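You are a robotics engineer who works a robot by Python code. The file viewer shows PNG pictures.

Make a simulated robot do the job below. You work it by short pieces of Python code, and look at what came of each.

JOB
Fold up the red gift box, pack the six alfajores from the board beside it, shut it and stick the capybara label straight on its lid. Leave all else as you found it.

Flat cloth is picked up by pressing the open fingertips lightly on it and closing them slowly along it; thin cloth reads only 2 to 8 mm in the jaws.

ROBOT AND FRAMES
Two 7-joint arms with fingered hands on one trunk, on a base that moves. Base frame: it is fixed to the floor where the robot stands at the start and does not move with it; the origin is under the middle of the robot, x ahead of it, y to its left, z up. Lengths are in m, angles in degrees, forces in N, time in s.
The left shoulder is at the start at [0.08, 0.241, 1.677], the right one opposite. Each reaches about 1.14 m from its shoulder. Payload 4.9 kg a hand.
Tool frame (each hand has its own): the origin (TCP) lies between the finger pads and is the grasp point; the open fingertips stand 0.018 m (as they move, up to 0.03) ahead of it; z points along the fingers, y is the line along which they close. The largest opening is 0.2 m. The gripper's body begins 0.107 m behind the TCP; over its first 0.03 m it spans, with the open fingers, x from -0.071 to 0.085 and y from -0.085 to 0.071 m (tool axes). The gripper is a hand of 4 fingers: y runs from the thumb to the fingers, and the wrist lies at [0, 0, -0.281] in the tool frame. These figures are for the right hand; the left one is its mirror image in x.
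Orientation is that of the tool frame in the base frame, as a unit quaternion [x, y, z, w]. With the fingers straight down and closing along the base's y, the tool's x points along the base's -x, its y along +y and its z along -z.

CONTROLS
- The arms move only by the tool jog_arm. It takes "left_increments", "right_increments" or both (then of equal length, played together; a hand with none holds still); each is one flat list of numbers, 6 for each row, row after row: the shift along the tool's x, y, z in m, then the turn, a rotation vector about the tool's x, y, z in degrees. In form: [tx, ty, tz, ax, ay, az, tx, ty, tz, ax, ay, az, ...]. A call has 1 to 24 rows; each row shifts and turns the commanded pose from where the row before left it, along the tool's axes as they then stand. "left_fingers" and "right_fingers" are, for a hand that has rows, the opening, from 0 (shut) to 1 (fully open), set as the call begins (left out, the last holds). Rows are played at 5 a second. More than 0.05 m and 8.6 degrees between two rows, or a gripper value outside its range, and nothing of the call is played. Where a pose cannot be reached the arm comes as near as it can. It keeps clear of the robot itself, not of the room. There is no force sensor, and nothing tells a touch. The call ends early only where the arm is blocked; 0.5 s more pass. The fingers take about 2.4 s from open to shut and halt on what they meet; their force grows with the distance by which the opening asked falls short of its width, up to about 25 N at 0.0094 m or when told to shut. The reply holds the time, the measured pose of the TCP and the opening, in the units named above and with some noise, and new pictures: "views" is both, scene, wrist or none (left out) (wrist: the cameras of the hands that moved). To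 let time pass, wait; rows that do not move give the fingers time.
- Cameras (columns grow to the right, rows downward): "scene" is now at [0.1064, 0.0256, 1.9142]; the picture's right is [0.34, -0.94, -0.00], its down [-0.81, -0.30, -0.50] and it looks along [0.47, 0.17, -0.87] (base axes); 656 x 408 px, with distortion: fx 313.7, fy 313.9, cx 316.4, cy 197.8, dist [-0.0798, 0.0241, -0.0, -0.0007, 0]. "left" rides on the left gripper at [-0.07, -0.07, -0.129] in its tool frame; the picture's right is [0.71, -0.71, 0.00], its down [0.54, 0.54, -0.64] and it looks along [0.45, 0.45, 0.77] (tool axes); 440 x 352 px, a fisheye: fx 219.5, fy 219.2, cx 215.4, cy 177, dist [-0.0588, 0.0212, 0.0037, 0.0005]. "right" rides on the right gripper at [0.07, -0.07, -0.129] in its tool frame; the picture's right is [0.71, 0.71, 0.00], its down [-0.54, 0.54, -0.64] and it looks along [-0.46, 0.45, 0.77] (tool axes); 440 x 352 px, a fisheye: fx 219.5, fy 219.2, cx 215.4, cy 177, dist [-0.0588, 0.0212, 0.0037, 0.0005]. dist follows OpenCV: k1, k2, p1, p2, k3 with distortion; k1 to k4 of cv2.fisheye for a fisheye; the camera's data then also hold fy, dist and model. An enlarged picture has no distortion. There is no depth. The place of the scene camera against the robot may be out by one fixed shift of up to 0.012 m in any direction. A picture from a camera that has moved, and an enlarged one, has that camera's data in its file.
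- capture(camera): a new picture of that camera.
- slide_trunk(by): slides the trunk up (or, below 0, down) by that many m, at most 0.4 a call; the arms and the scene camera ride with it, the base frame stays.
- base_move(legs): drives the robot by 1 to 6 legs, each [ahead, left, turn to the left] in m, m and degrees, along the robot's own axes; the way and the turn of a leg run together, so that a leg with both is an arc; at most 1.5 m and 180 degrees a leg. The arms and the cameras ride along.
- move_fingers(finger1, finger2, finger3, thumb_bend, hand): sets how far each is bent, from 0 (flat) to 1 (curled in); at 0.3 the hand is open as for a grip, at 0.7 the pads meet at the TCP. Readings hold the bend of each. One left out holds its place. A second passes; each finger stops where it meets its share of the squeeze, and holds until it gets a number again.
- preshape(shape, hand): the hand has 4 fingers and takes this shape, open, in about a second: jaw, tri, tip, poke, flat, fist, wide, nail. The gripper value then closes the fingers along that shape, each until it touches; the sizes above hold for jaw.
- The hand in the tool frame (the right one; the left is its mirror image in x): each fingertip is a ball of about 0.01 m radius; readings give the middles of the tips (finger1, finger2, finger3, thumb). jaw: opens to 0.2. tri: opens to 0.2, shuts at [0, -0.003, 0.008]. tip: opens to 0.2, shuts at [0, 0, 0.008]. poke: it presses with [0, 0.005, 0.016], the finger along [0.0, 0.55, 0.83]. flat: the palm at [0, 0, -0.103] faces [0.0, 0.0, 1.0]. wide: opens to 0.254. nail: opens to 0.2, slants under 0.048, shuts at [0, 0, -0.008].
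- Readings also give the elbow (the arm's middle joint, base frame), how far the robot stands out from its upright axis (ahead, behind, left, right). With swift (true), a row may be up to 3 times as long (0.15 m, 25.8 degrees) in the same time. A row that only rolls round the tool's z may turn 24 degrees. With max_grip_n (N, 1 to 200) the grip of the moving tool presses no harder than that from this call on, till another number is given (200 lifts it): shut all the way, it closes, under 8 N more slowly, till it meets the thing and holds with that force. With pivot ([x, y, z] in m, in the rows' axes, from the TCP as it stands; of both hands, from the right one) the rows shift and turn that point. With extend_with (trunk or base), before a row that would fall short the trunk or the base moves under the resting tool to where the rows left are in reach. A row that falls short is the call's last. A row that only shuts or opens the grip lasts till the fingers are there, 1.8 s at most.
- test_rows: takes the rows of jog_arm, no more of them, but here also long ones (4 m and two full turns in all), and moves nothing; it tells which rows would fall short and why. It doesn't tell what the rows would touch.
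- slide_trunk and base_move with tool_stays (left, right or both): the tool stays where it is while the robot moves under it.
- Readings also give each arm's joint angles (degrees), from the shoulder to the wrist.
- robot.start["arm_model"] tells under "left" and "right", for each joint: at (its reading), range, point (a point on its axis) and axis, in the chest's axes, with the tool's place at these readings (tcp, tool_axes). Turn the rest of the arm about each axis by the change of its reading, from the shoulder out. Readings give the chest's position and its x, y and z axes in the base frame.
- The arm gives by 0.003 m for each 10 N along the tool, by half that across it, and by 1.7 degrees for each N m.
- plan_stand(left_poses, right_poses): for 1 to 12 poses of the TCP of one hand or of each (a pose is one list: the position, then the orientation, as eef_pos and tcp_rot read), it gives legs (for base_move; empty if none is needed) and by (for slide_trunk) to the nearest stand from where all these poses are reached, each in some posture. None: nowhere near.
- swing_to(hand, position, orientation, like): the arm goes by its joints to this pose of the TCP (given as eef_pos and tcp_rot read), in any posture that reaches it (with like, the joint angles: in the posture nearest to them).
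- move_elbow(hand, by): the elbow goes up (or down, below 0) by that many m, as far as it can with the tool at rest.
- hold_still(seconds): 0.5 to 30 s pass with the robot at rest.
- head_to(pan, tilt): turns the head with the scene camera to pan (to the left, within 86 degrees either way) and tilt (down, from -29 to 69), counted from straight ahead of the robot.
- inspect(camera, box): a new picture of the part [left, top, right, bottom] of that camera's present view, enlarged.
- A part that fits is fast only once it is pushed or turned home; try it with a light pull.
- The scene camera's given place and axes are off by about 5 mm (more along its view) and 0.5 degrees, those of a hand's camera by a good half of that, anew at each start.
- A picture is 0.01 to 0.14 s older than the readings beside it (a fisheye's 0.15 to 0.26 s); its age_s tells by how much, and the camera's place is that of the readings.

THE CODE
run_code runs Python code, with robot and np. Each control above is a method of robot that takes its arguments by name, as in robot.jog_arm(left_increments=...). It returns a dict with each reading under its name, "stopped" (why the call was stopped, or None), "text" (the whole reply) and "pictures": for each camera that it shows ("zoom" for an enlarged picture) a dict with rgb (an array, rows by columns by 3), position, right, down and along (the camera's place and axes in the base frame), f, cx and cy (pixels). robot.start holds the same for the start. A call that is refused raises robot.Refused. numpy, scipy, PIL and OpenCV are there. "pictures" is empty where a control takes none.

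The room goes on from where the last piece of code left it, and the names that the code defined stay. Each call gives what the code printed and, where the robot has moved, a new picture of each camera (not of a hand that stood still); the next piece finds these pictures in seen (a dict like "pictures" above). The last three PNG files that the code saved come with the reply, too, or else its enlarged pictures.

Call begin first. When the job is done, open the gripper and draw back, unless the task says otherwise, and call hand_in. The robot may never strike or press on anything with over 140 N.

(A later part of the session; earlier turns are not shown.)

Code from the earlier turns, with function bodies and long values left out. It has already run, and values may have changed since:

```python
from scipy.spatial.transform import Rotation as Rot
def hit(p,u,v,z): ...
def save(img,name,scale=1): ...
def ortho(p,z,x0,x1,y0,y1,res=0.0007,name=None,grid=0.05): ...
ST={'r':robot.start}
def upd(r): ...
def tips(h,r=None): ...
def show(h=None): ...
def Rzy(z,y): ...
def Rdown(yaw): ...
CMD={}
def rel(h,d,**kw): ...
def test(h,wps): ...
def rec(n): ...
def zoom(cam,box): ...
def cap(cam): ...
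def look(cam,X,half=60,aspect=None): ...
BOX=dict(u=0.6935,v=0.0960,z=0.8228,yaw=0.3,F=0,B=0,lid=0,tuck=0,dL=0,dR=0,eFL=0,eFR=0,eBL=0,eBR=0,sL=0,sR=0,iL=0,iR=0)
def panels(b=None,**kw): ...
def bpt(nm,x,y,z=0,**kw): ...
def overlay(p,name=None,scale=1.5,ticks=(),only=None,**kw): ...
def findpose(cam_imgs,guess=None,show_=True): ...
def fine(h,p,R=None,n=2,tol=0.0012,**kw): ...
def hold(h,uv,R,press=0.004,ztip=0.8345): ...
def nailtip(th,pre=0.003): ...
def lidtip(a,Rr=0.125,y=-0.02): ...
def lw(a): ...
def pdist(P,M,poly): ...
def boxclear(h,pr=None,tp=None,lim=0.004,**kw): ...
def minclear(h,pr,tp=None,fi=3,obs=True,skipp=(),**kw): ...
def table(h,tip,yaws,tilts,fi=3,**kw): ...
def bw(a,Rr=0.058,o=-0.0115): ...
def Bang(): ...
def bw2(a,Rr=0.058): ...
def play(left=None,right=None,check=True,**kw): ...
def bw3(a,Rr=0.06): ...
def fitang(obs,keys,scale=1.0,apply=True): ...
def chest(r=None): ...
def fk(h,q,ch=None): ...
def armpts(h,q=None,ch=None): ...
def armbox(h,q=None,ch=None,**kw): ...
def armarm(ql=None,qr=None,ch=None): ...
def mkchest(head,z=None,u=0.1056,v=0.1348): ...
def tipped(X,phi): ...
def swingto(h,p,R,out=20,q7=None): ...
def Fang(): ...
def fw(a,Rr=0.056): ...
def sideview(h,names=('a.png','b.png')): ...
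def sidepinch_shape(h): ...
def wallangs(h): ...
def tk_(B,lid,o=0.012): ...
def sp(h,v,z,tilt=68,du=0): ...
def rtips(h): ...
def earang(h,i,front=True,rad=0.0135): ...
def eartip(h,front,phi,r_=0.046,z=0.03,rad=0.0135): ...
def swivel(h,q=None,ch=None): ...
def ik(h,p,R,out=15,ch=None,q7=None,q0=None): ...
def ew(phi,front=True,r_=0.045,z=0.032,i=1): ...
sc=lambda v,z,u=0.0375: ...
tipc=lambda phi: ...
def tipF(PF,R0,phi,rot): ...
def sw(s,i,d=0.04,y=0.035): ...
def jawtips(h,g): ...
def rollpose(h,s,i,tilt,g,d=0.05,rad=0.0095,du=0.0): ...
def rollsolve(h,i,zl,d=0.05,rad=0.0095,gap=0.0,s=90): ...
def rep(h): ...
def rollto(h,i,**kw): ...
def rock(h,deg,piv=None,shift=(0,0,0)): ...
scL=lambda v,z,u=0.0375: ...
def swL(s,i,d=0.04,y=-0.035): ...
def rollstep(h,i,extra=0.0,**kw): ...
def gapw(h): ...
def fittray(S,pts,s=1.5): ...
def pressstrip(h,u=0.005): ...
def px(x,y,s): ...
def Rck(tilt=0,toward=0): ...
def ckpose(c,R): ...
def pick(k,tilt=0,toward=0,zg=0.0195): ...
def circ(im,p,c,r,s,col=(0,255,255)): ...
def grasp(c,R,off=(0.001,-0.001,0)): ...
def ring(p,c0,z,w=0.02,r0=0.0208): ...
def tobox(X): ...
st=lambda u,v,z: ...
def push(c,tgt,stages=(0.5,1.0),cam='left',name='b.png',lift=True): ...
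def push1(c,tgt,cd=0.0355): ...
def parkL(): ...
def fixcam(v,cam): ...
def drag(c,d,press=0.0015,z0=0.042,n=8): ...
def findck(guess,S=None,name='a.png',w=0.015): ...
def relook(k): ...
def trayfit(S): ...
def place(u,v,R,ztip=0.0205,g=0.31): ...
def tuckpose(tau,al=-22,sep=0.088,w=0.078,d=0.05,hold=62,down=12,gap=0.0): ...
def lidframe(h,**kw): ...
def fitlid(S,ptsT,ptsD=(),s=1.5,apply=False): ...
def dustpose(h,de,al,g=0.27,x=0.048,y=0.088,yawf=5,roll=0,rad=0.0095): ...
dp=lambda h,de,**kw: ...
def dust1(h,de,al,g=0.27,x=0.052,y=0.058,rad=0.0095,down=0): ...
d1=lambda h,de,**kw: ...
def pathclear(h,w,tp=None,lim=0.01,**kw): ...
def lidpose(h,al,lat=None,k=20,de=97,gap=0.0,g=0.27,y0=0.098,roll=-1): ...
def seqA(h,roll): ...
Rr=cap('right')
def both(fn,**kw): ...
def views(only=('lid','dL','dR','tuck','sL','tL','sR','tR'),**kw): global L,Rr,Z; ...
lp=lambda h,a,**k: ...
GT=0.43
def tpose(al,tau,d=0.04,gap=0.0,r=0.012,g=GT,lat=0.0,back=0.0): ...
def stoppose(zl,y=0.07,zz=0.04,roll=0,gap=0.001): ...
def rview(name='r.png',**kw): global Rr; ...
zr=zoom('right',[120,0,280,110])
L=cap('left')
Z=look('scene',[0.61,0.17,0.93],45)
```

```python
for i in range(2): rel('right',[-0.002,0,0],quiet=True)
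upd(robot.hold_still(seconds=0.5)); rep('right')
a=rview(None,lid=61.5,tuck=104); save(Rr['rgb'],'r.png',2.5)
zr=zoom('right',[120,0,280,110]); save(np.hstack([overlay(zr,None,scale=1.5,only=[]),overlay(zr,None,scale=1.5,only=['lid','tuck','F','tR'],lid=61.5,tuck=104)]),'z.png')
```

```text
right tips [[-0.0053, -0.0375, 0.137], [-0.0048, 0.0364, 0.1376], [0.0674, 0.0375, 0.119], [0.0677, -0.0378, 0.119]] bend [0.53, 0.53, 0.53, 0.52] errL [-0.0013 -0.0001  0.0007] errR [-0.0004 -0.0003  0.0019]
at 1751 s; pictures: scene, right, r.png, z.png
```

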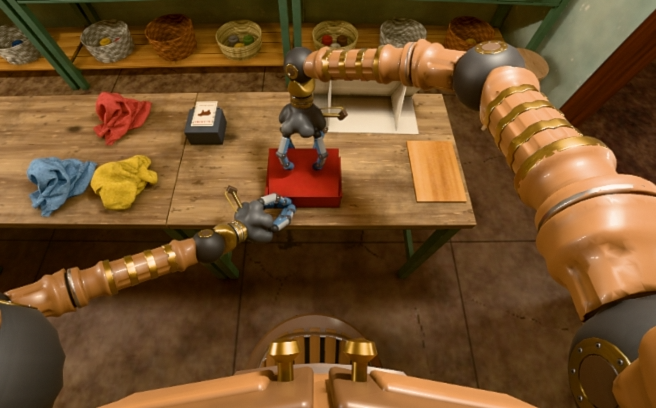

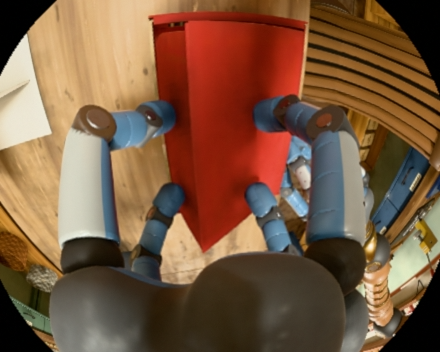

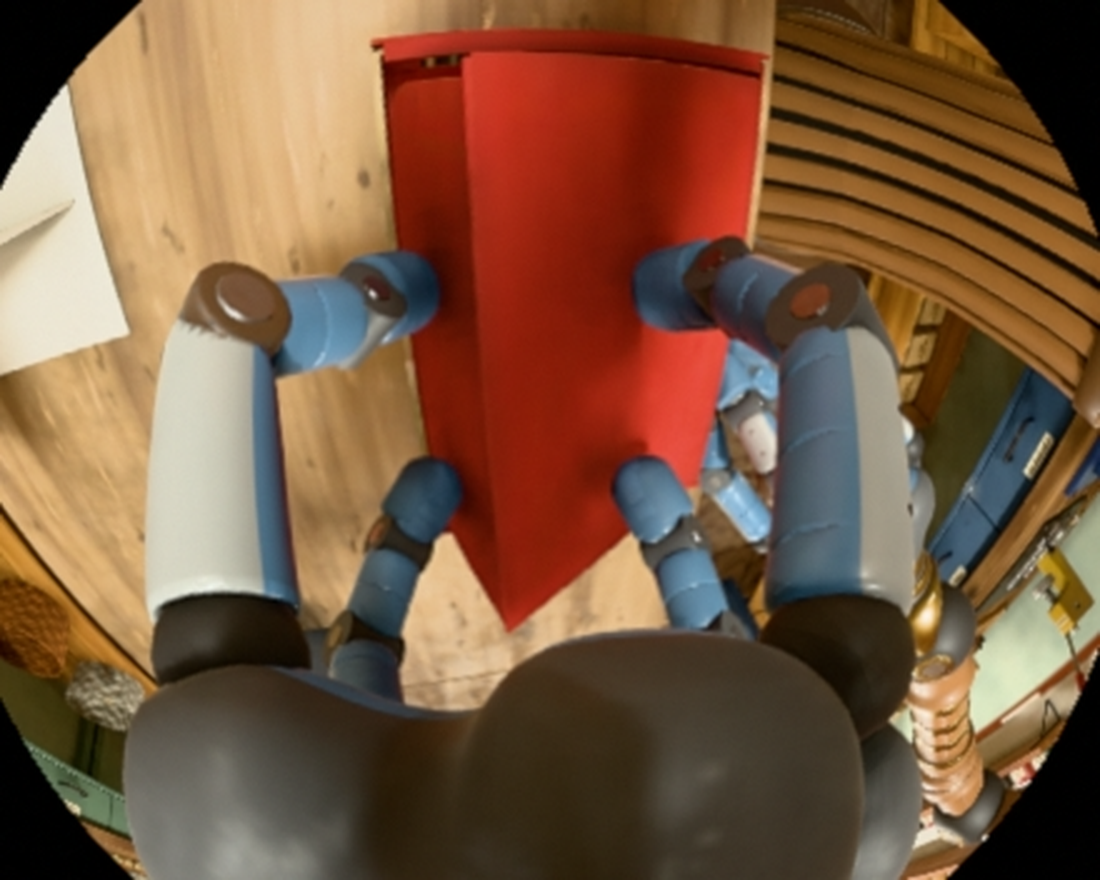

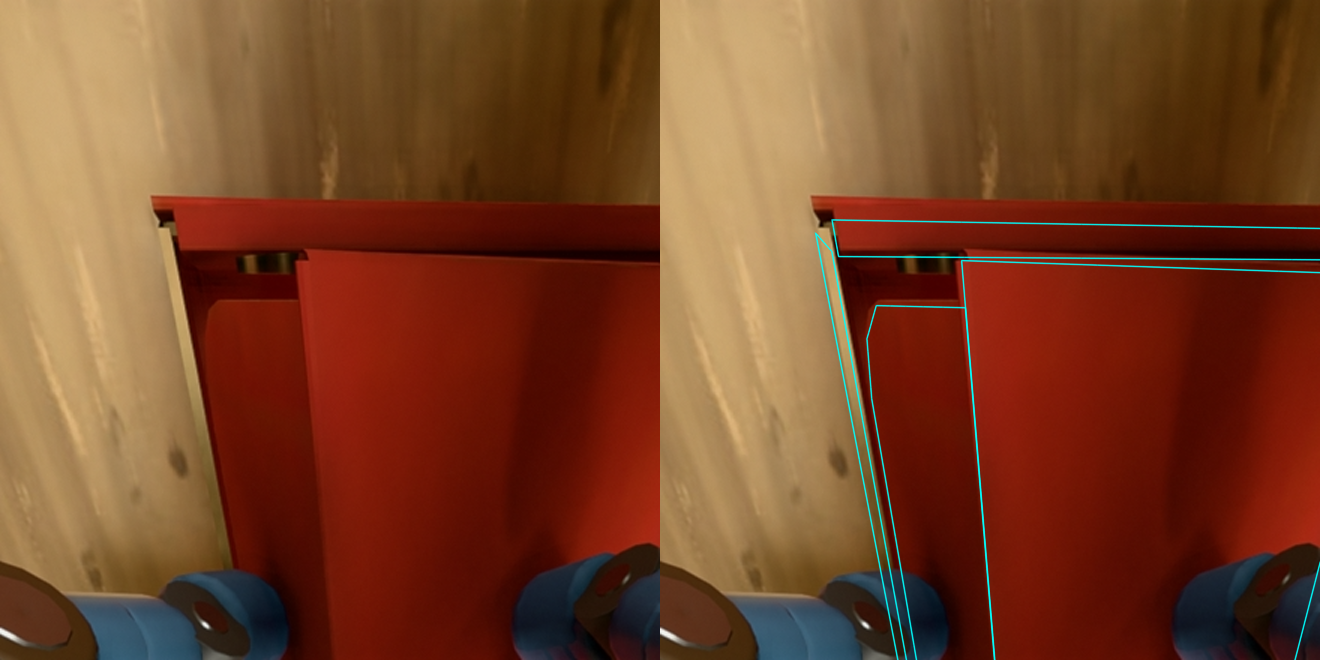

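```python
def hingerot(pr,ang):
    M=panels()['lid'][0]; O=M[:3,3]; ax=-M[:3,1]; Q=Rot.from_rotvec(ax*np.radians(ang))
    return (O+Q.apply(pr[0]-O),Q*pr[1])
rel('right',[-0.001,0,0],quiet=True)
H0=CMD['right']; print(hingerot(H0,6)[0]-H0[0])
play(right=[hingerot(H0,a) for a in (2,4,6,8)],dl=0.004,da=2); upd(robot.hold_still(seconds=0.5)); rep('right')
a=rview(None,lid=67,tuck=105); save(Rr['rgb'],'r.png',2.5)
zr=zoom('right',[110,0,270,110]); save(np.hstack([overlay(zr,None,scale=1.5,only=[]),overlay(zr,None,scale=1.5,only=['lid','tuck','F','tR'],lid=67,tuck=105)]),'z.png')
```

```text
[ 0.0058 -0.     -0.0116]
right at [0.653  0.1752 0.9413] err [-0.0007 -0.0008  0.0016] 0.7 deg
right tips [[0.0013, -0.0381, 0.1266], [0.002, 0.0358, 0.1272], [0.0707, 0.0365, 0.0992], [0.0705, -0.0385, 0.0998]] bend [0.53, 0.53, 0.53, 0.52] errL [-0.0012 -0.0002  0.0008] errR [-0.0007 -0.001   0.0016]
at 1754 s; pictures: scene, right, r.png, z.png
```

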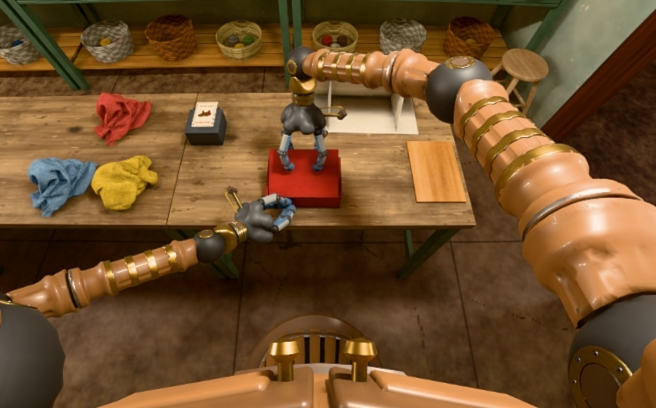

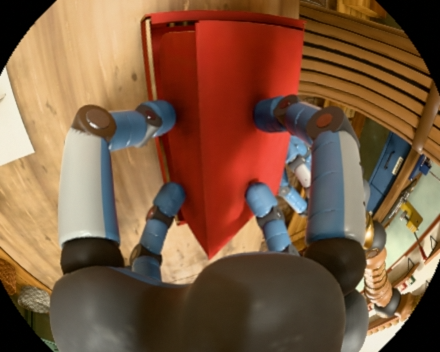

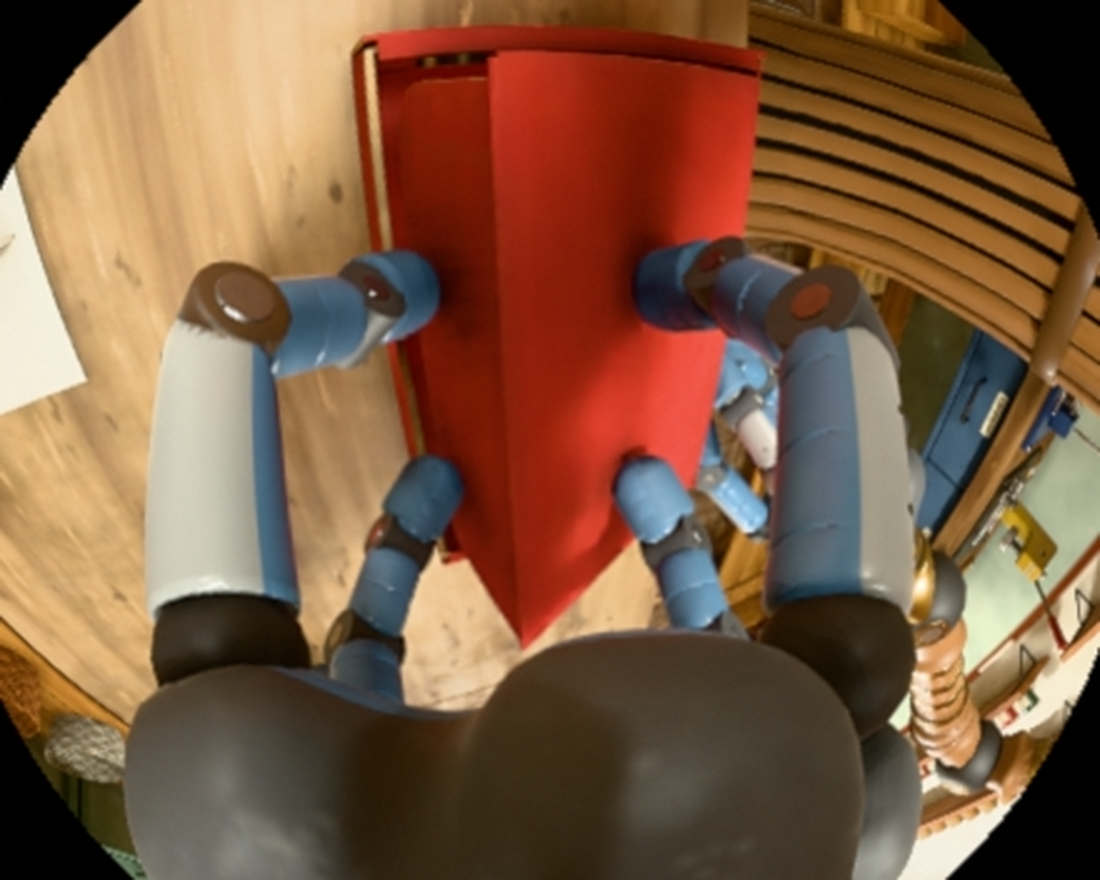

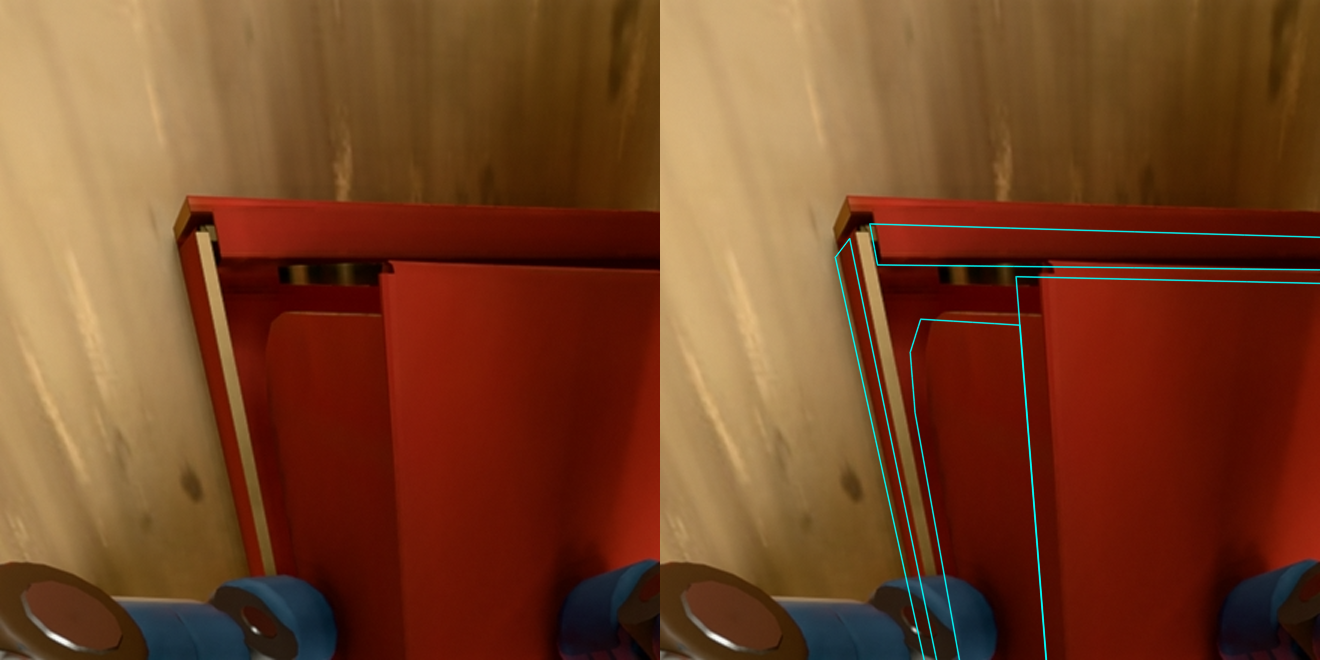

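```python
play(right=[hingerot(H0,a) for a in (10,12)],dl=0.004,da=2); rep('right'); print(lidframe('right',lid=70))
def ppose(al,ex0=0.091,zf=0.089,gap=0.013,g=GT,lat=0.0):
    M=panels(lid=al)['lid'][0]; O=M[:3,3]; ex,ey,en=M[:3,0],M[:3,1],M[:3,2]; sep=(0.01+0.1*g)*np.sqrt(2)
    Pr=O+ex*ex0-en*gap+ey*lat; fw=panels()['base'][0][:3,0]; dz=BOX['z']+zf-Pr[2]
    e=(fw*np.sqrt(sep**2-dz**2)+np.array([0,0,dz]))/sep; z=np.cross(e,ey); z*=-np.sign(z[2])
    return (Pr+e*sep/2-z*0.008,Rzy(z,-e-ey))
print(ppose(70)[0]-CMD['right'][0],np.degrees((ppose(70)[1].inv()*CMD['right'][1]).magnitude()))
zr=zoom('right',[100,0,260,110]); save(np.hstack([overlay(zr,None,scale=1.5,only=[]),overlay(zr,None,scale=1.5,only=['lid','tuck','F','tR'],lid=70,tuck=105)]),'z.png')
```

```text
right at [0.6567 0.1755 0.9333] err [ 0.     -0.0005  0.0018] 0.2 deg
right tips [[0.0057, -0.0377, 0.1214], [0.0062, 0.0362, 0.122], [0.0724, 0.0366, 0.0877], [0.0729, -0.0379, 0.0874]] bend [0.53, 0.53, 0.53, 0.53] errL [-0.0012 -0.0001  0.0007] errR [ 0.     -0.0005  0.0018]
[[-0.0524, 0.0377, -0.017], [-0.0517, -0.0362, -0.0174], [-0.0016, -0.0366, 0.0379], [-0.0012, 0.0379, 0.0384]]
[ 0.0004  0.     -0.0001] 4.368764201420196
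at 1755 s; pictures: scene, right, z.png
```

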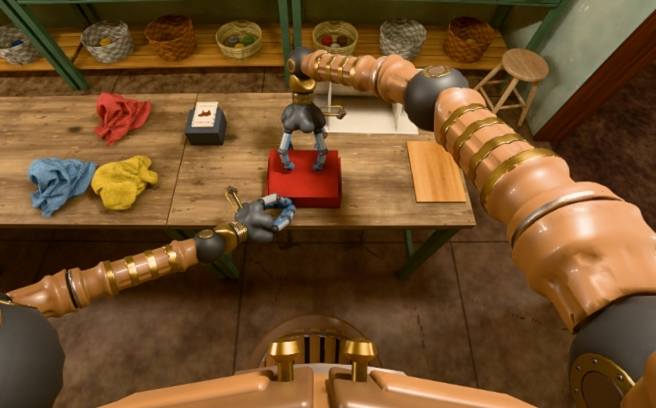

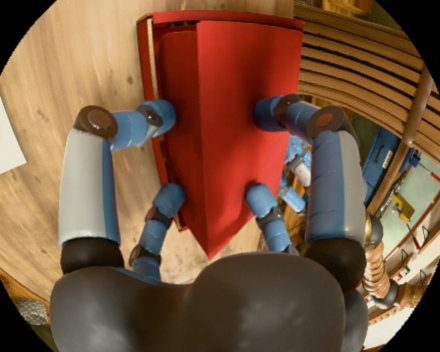

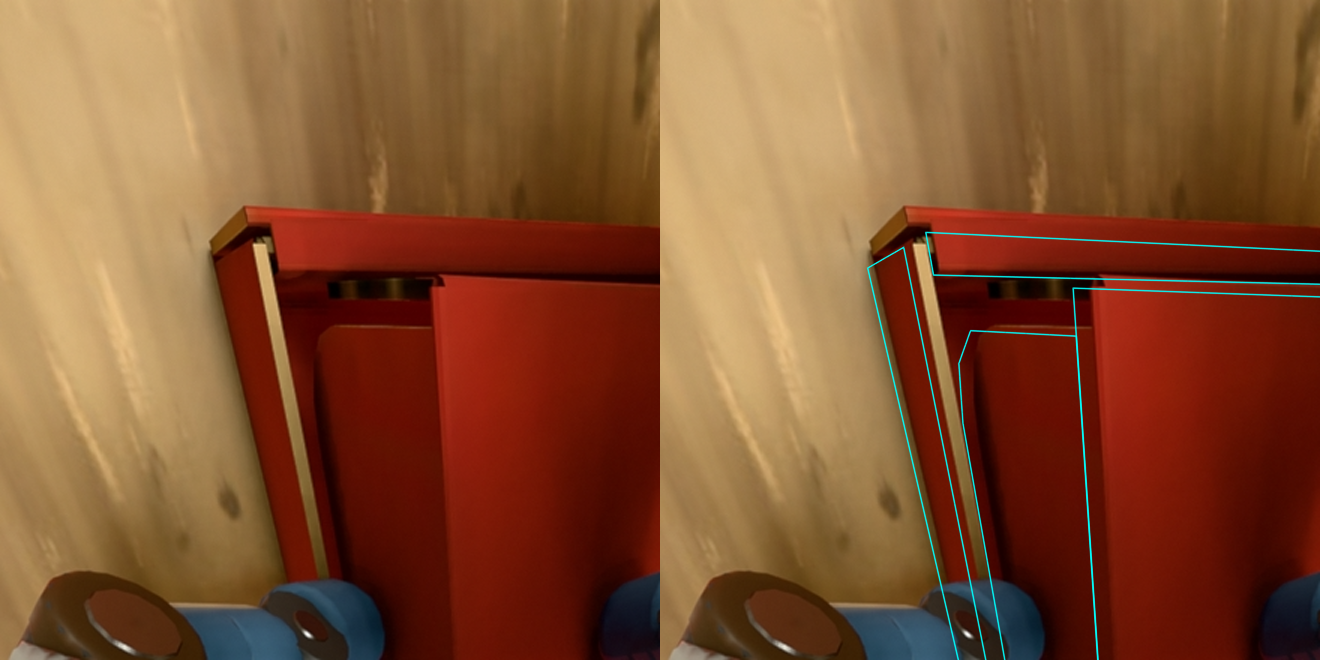

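```python
ww=[ppose(a) for a in (70,73,76,80)]; test('right',ww+[ppose(85),ppose(90)])
play(right=ww,dl=0.004,da=3); upd(robot.hold_still(seconds=0.5)); rep('right'); show('right')
a=rview(None,lid=80,tuck=96); save(a,'r.png')
zr=zoom('right',[130,0,290,110]); save(np.hstack([overlay(zr,None,scale=1.5,only=[]),overlay(zr,None,scale=1.5,only=['lid','tuck','F','tR'],lid=80,tuck=96)]),'z.png')
```

```text
every row is in reach
right fingertips at the last pose, as now bent (base frame): [[0.641, 0.05, 0.908], [0.652, 0.124, 0.908], [0.726, 0.114, 0.911], [0.715, 0.04, 0.91]]
right at [0.662  0.1751 0.9255] err [-0.002  -0.0009  0.0009] 0.4 deg
right tips [[0.0093, -0.0373, 0.1033], [0.0111, 0.0368, 0.1033], [0.0833, 0.0363, 0.0887], [0.0832, -0.0377, 0.0889]] bend [0.53, 0.53, 0.53, 0.53] errL [-0.0008 -0.0002  0.0006] errR [-0.0018 -0.0009  0.0008]
right p [0.6622 0.1751 0.9254] z [-0.183  0.    -0.983] y [-0.695  0.707  0.129] gap 0.0842 bend [0.53, 0.53, 0.53, 0.53] q [8.6, 74.3, -110.1, 65.1, 92.9, -70.9, -78.0]
at 1758 s; pictures: scene, right, r.png, z.png
```

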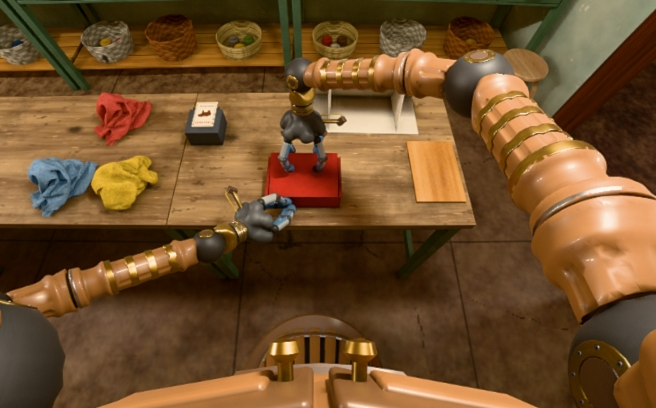

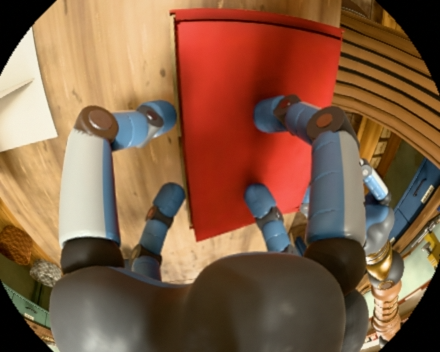

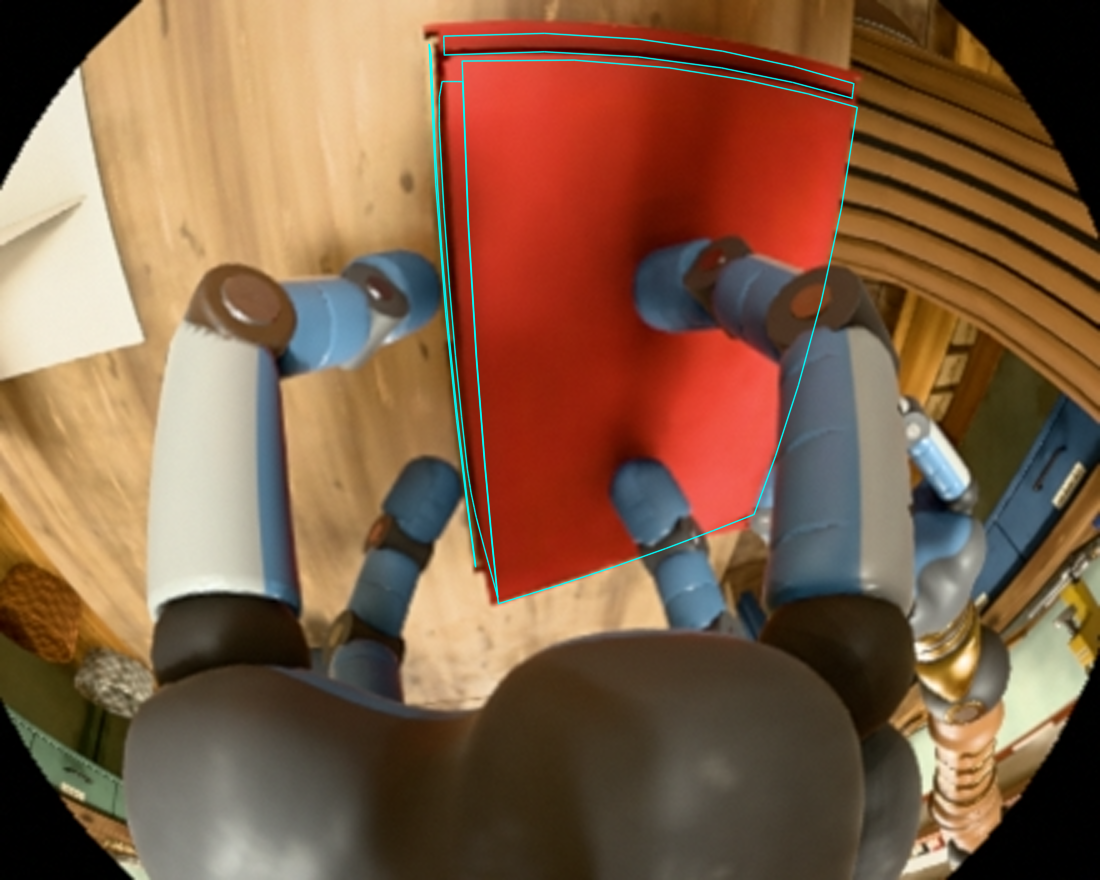

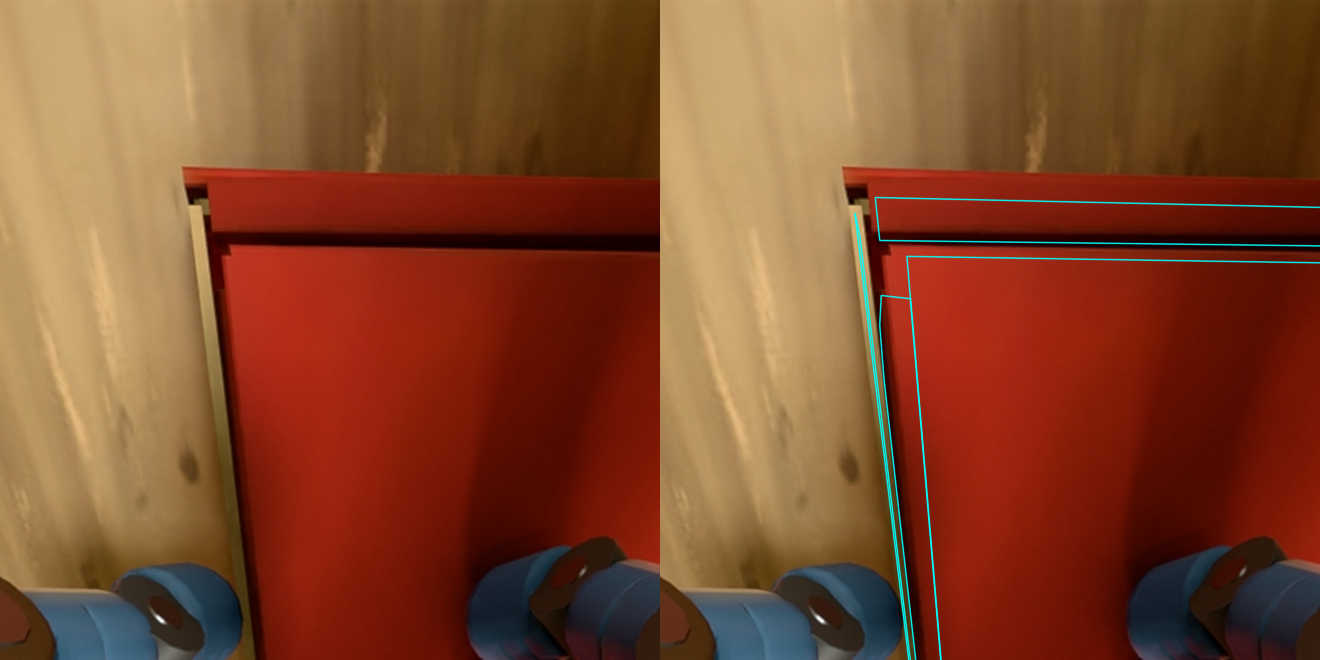

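```python
play(right=[ppose(a) for a in (83,86,88)],dl=0.003,da=2); rep('right')
play(right=[ppose(90,gap=0.0125)],dl=0.002,da=2); upd(robot.hold_still(seconds=0.8)); rep('right')
a=rview(None,lid=90,tuck=90); save(a,'r.png')
L=cap('left'); overlay(L,'l.png',scale=2,only=['lid','sL','tL','B'],lid=90,tuck=90)
Z=look('scene',[0.61,0.17,0.9],40); overlay(Z,'z.png',scale=1.5,only=['lid'],lid=90,tuck=90);
```

```text
right at [0.6643 0.1747 0.9193] err [-0.0023 -0.0013  0.0008] 0.2 deg
right tips [[0.0119, -0.0375, 0.0907], [0.0148, 0.0356, 0.0906], [0.0877, 0.0357, 0.0886], [0.0872, -0.0383, 0.0889]] bend [0.53, 0.54, 0.53, 0.53] errL [-0.0007 -0.0001  0.0006] errR [-0.0023 -0.0013  0.0008]
right at [0.666  0.1739 0.9195] err [-0.0007 -0.0021  0.0029] 0.3 deg
right tips [[0.0154, -0.0376, 0.0876], [0.0142, 0.0374, 0.087], [0.0894, 0.0359, 0.0891], [0.0886, -0.0381, 0.0893]] bend [0.53, 0.52, 0.53, 0.53] errL [-0.0007 -0.0002  0.0006] errR [-0.0013 -0.001   0.0013]
at 1761 s; pictures: scene, right, r.png, l.png, z.png
```

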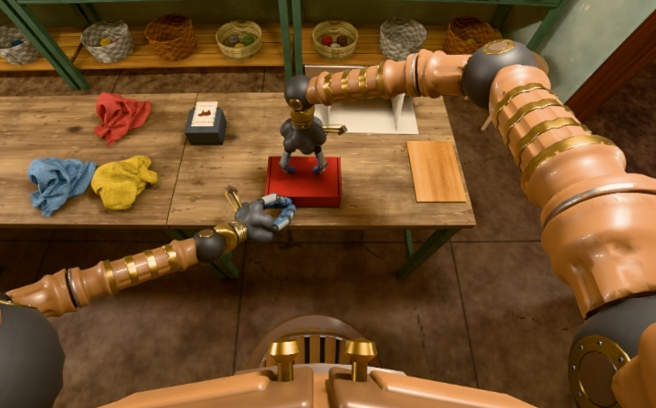

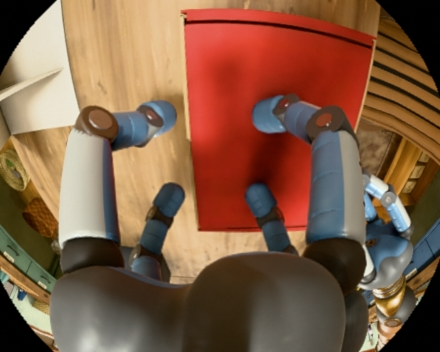

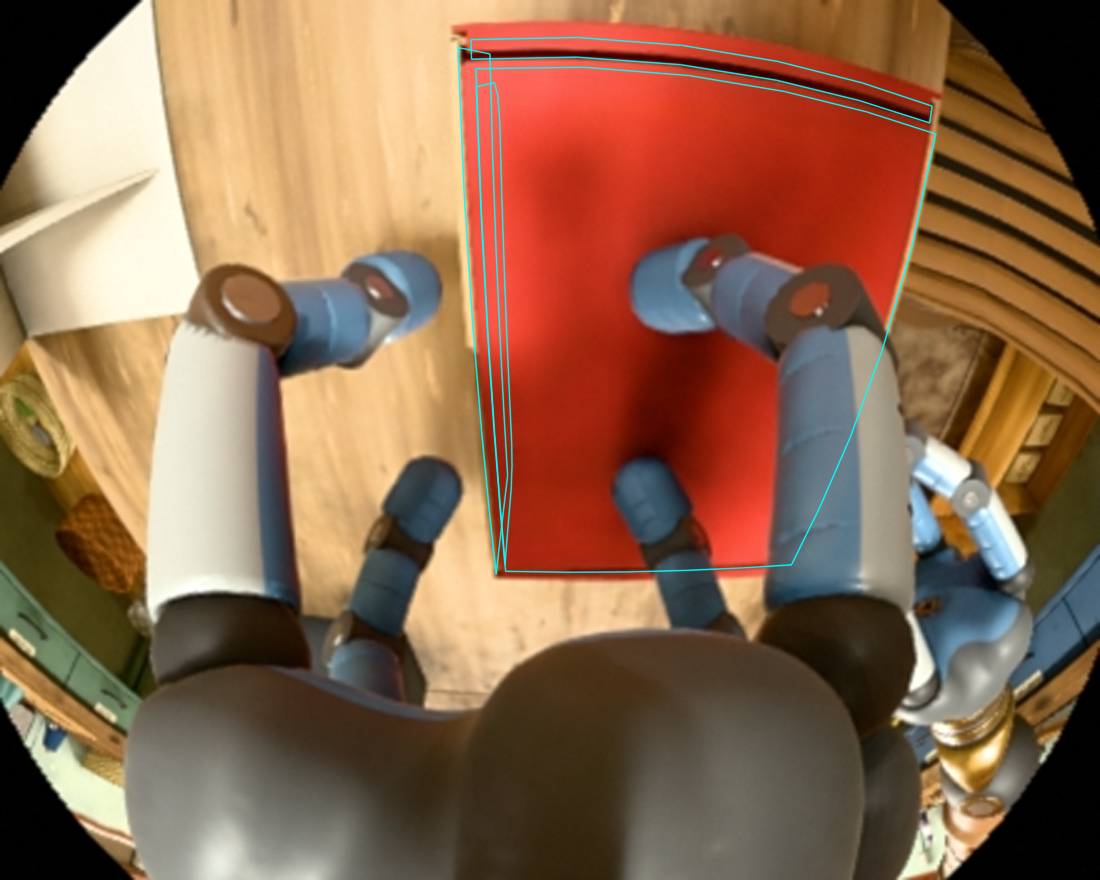

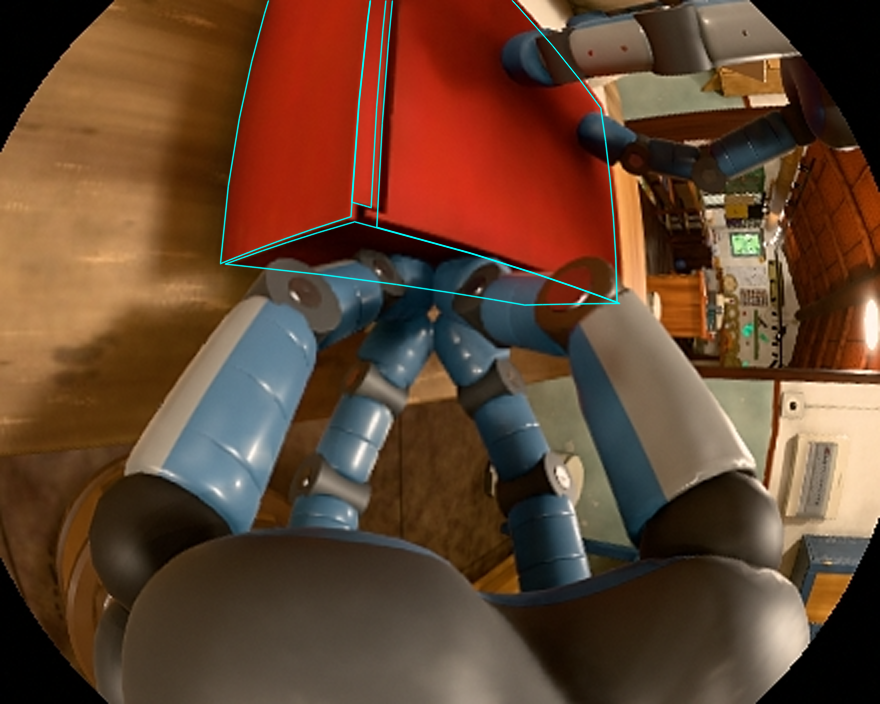

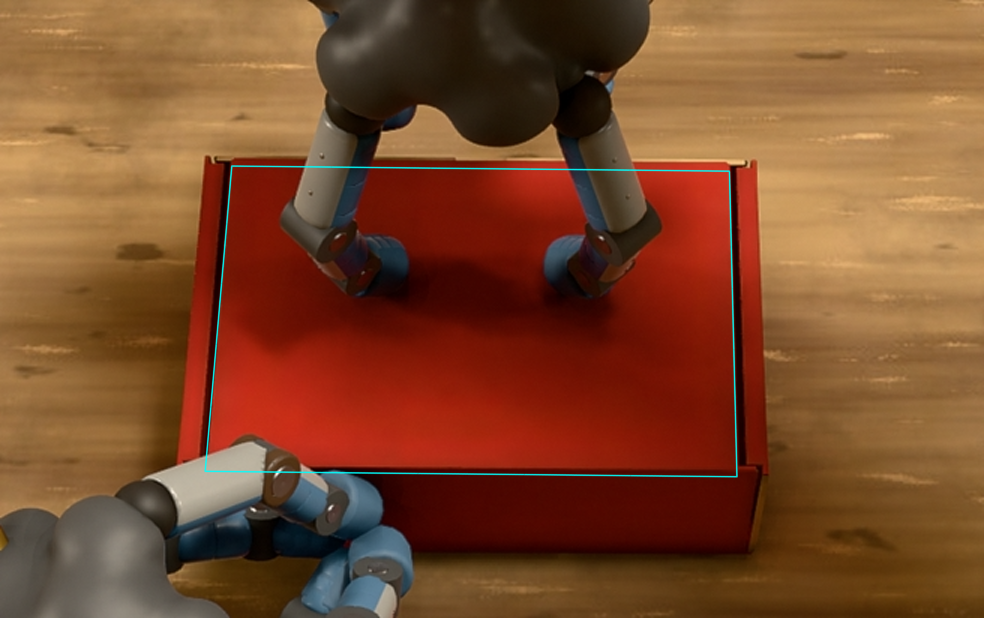

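```python
for i in range(2):
    rel('right',[0,0,-0.0012],quiet=True); upd(robot.hold_still(seconds=0.5)); rep('right')
L0=zoom('left',[150,0,330,130])
pz=CMD['right'][0].copy()
play(right=[(pz+[0,0,0.01],None),(pz+[0,0,0.05],None)],dl=0.005); upd(robot.hold_still(seconds=2))
L1=zoom('left',[150,0,330,130]); save(np.hstack([L0['rgb'],L1['rgb']]),'l.png',1.5)
Z=look('scene',[0.61,0.17,0.9],40); save(Z['rgb'],'z.png',1.5)
```

```text
right tips [[0.0152, -0.0384, 0.0866], [0.0136, 0.0373, 0.0863], [0.0888, 0.0364, 0.0879], [0.0881, -0.0376, 0.0879]] bend [0.53, 0.53, 0.53, 0.53] errL [-0.0007 -0.0002  0.0006] errR [-0.0018 -0.0005  0.0012]
right tips [[0.0143, -0.0373, 0.0843], [0.0153, 0.0348, 0.0847], [0.0891, 0.0358, 0.0862], [0.0886, -0.0383, 0.0863]] bend [0.53, 0.53, 0.53, 0.53] errL [-0.0007 -0.0002  0.0006] errR [-0.0014 -0.0013  0.0008]
right at [0.6658 0.1753 0.9659] err [-0.0009 -0.0007  0.0017] 0.3 deg
at 1768 s; pictures: scene, right, l.png, z.png
```

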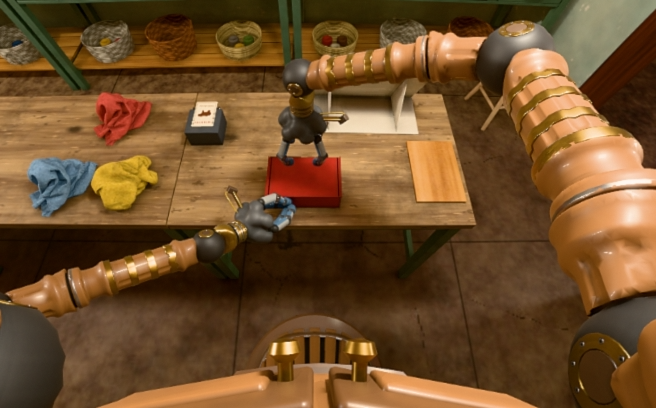

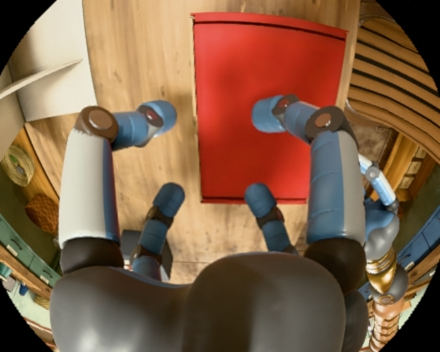

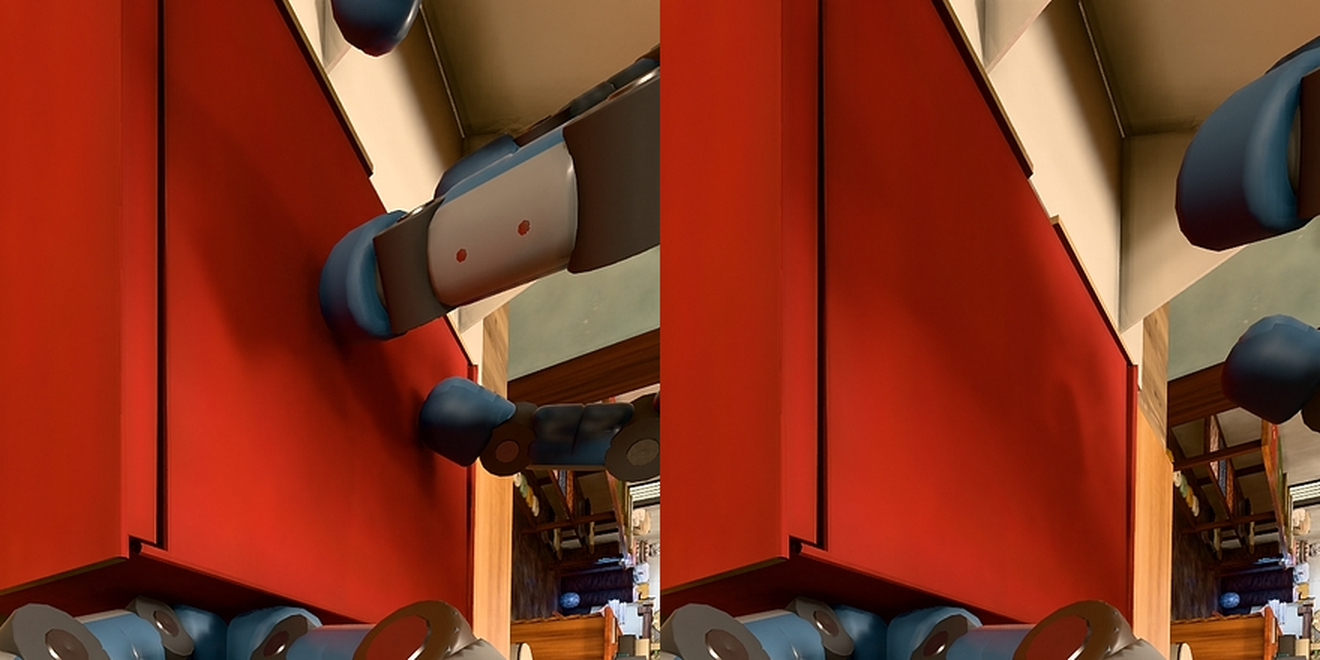

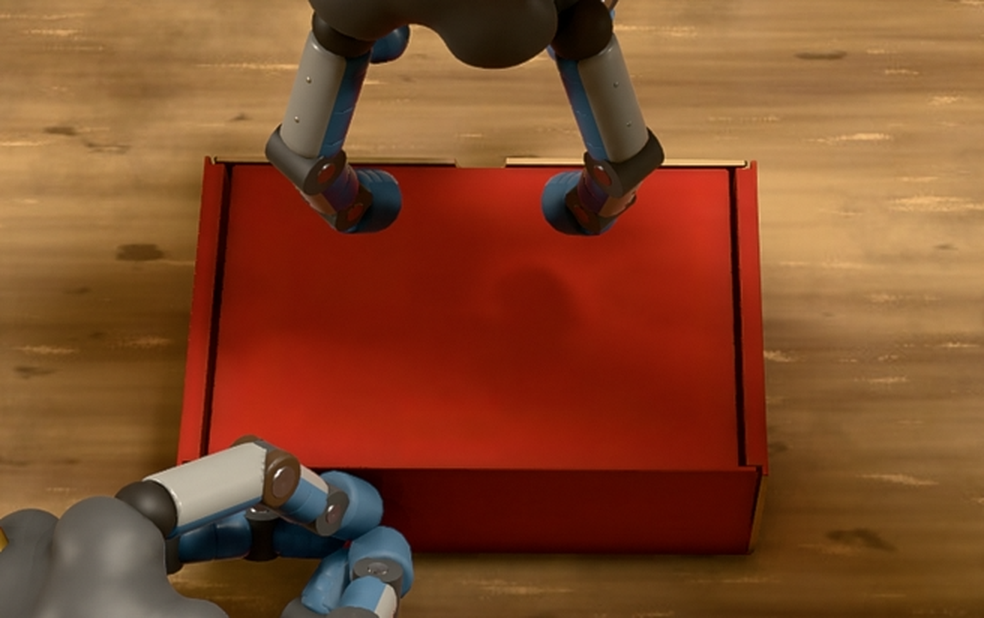

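```python
BOX.update(lid=91.3,tuck=88.5)
pl=CMD['left'][0].copy()
wl=[(pl+[-0.015,0.0,0.0],None),(pl+[-0.02,0.09,0.05],None),(np.array([0.56,0.40,0.98]),lidpose('left',40)[1]),(np.array([0.64,0.44,1.0]),d1('left',0)[1]),(np.array([0.72,0.48,1.03]),Rdown(0))]
print(pathclear('left',wl,lim=0.003)); test('left',wl)
wr=[(np.array([0.64,0.0,1.02]),Rdown(135))]; test('right',wr)
Z=look('scene',[0.87,0.54,0.89],22); save(Z['rgb'],'z.png',1.5)
```

```text
{}
every row is in reach
left fingertips at the last pose, as now bent (base frame): [[0.777, 0.365, 1.021], [0.792, 0.375, 1.02], [0.781, 0.389, 1.02], [0.767, 0.379, 1.021]]
every row is in reach
right fingertips at the last pose, as now bent (base frame): [[0.59, -0.12, 1.012], [0.6, -0.046, 1.013], [0.674, -0.056, 1.013], [0.663, -0.13, 1.012]]
at 1768 s; pictures: scene, z.png
```

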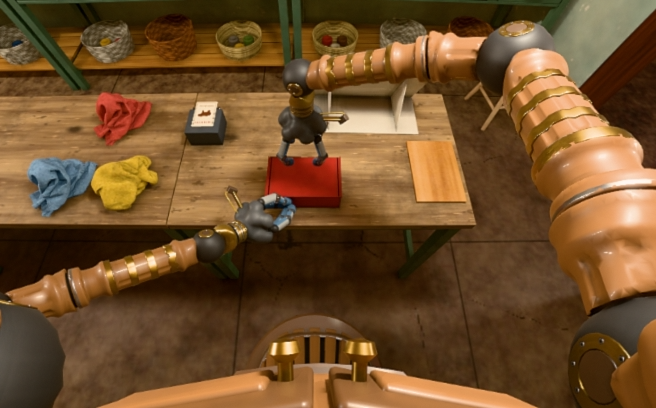

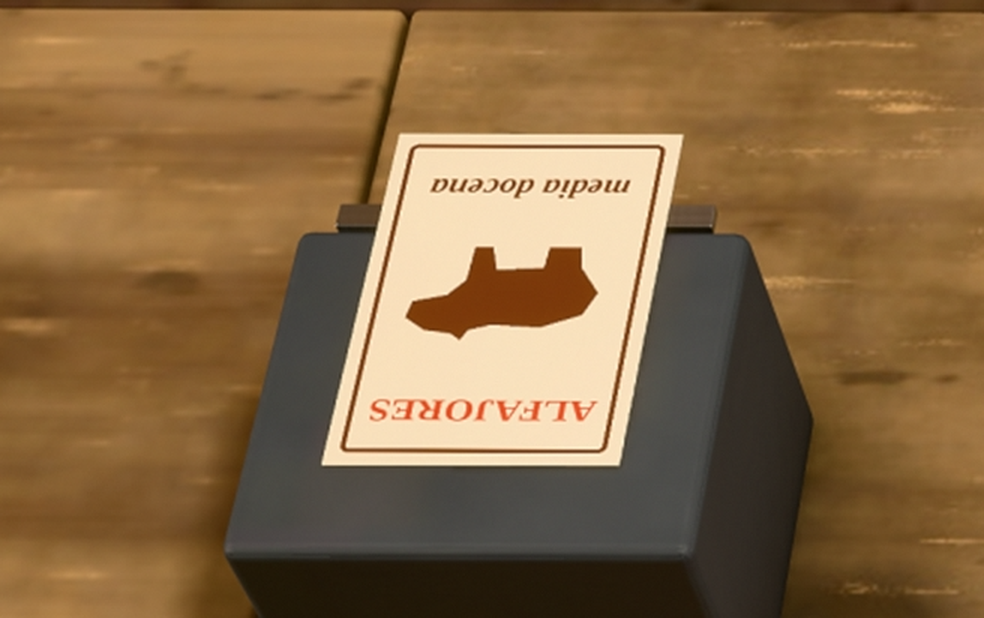

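```python
Zs=Z
play(right=wr); play(left=wl[:2]); play(left=wl[2:],lf=0.6); show()
Zb=look('scene',[0.61,0.17,0.9],32); save(Zb['rgb'],'z.png',1.5)
```

```text
right at [ 0.6385 -0.0012  1.0214] err [-0.0015 -0.0012  0.0014] 0.2 deg
left at [0.4966 0.3185 0.9207] err [ 0.0012 -0.0026  0.0007] 0.5 deg
left at [0.7206 0.4799 1.0286] err [ 0.0006 -0.0001 -0.0014] 0.5 deg
left p [0.7206 0.4799 1.0286] z [-0.005 -0.003 -1.   ] y [ 1.     0.006 -0.005] gap 0.1189 bend [0.46, 0.46, 0.46, 0.46] q [49.0, 84.0, -109.4, 85.0, 85.6, -70.2, 38.1]
right p [ 0.6382 -0.0021  1.0211] z [-0.003 -0.004 -1.   ] y [-0.708  0.706 -0.001] gap 0.0841 bend [0.53, 0.53, 0.53, 0.53] q [34.5, 88.4, -116.0, 100.4, 82.8, -64.8, -67.4]
at 1778 s; pictures: scene, right, left, z.png
```

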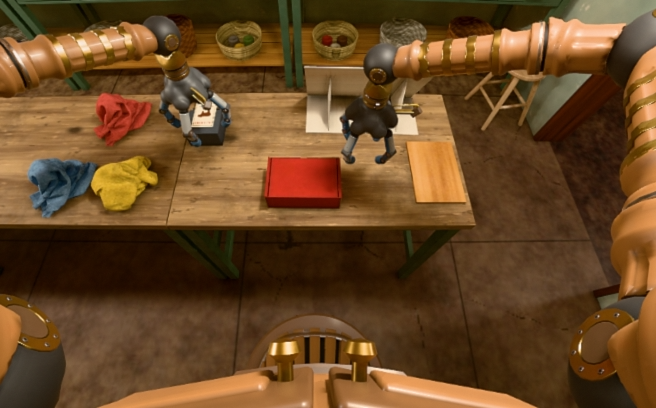

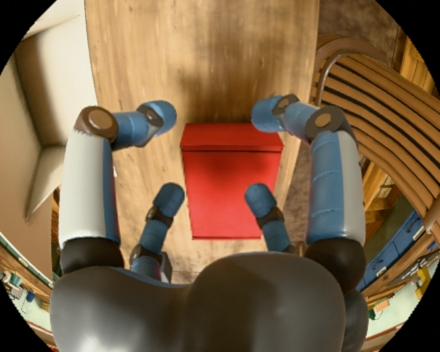

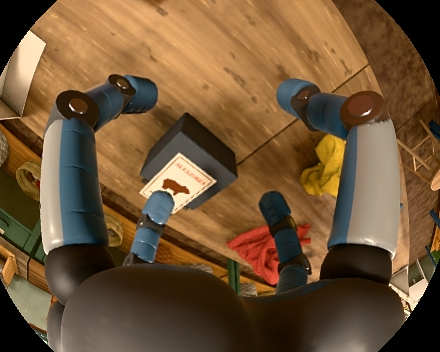

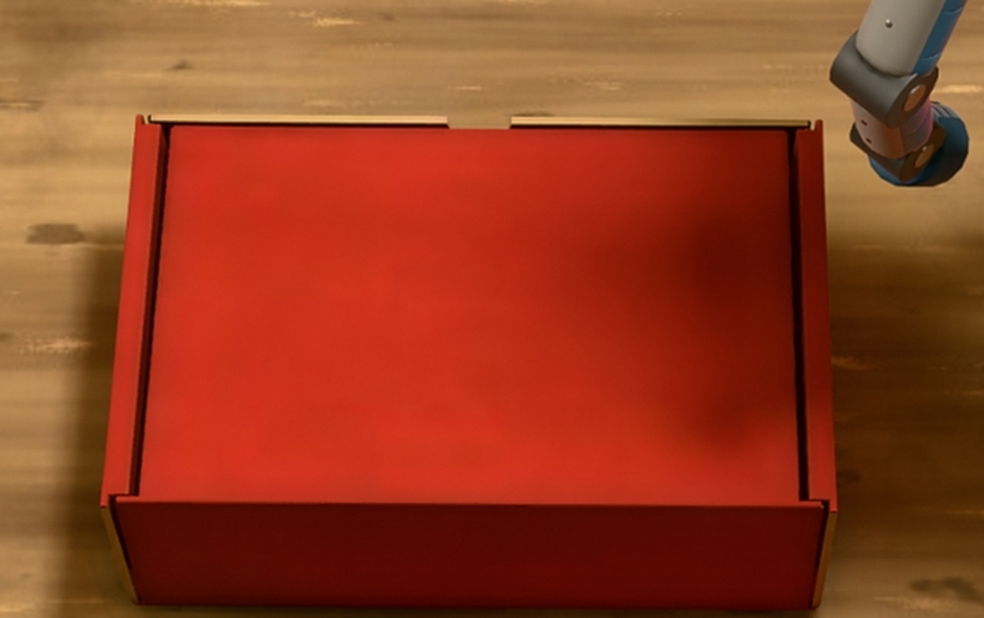

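```python
r=ST['r']; print({k:v for k,v in r.items() if 'stand' in k or 'chest' in k or 'trunk' in k or 'robot' in k})
S=cap('scene'); save(S['rgb'],'s.png',2)
for nm,px_,z in (('footL',(233,277),0),('footR',(405,276),0)): print(nm,hit(S,*px_,z))
for nm,p_ in (('farL',(399,134)),('farR',(683,135)),('nearR',(620,466)),('nearL',(322,465)),('barL',(339,205)),('barR',(717,205)),('blkFL',(301,235)),('blkFR',(748,237)),('blkNL',(225,555)),('blkNR',(692,557))):
    print(nm,hit(Zs,(p_[0]+0.5)/1.5-0.5,(p_[1]+0.5)/1.5-0.5,0.893).round(4))
print('blk foot FR',hit(Zs,814/1.5,420/1.5,0.82))
ortho(S,0.84,0.45,1.15,0.1,1.1,res=0.001,name='o.png');
```

```text
{'trunk travel left (down, up)': [-0.532, 0.308], 'robot x, y, heading': [0.0015, 0.1371, -7.9], 'stands out': [0.843, 0.3, 0.634, 0.551], 'chest position': [0.0101, 0.1354, 1.5167], 'chest axes': [[0.9902, -0.1399, -0.0056], [0.1399, 0.9902, -0.0001], [0.0056, -0.0007, 1.0]]}
footL [0.4983 0.5953 0.    ]
footR [ 0.5105 -0.365   0.    ]
farL [0.9284 0.5755 0.893 ]
farR [0.9289 0.4992 0.893 ]
nearR [0.8152 0.4981 0.893 ]
nearL [0.8147 0.5745 0.893 ]
barL [0.903  0.5869 0.893 ]
barR [0.9041 0.4864 0.893 ]
blkFL [0.8923 0.5949 0.893 ]
blkFR [0.893  0.4765 0.893 ]
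blkNL [0.7854 0.5935 0.893 ]
blkNR [0.7861 0.4752 0.893 ]
blk foot FR [0.8935 0.4773 0.82  ]
at 1778 s; pictures: s.png, o.png
```

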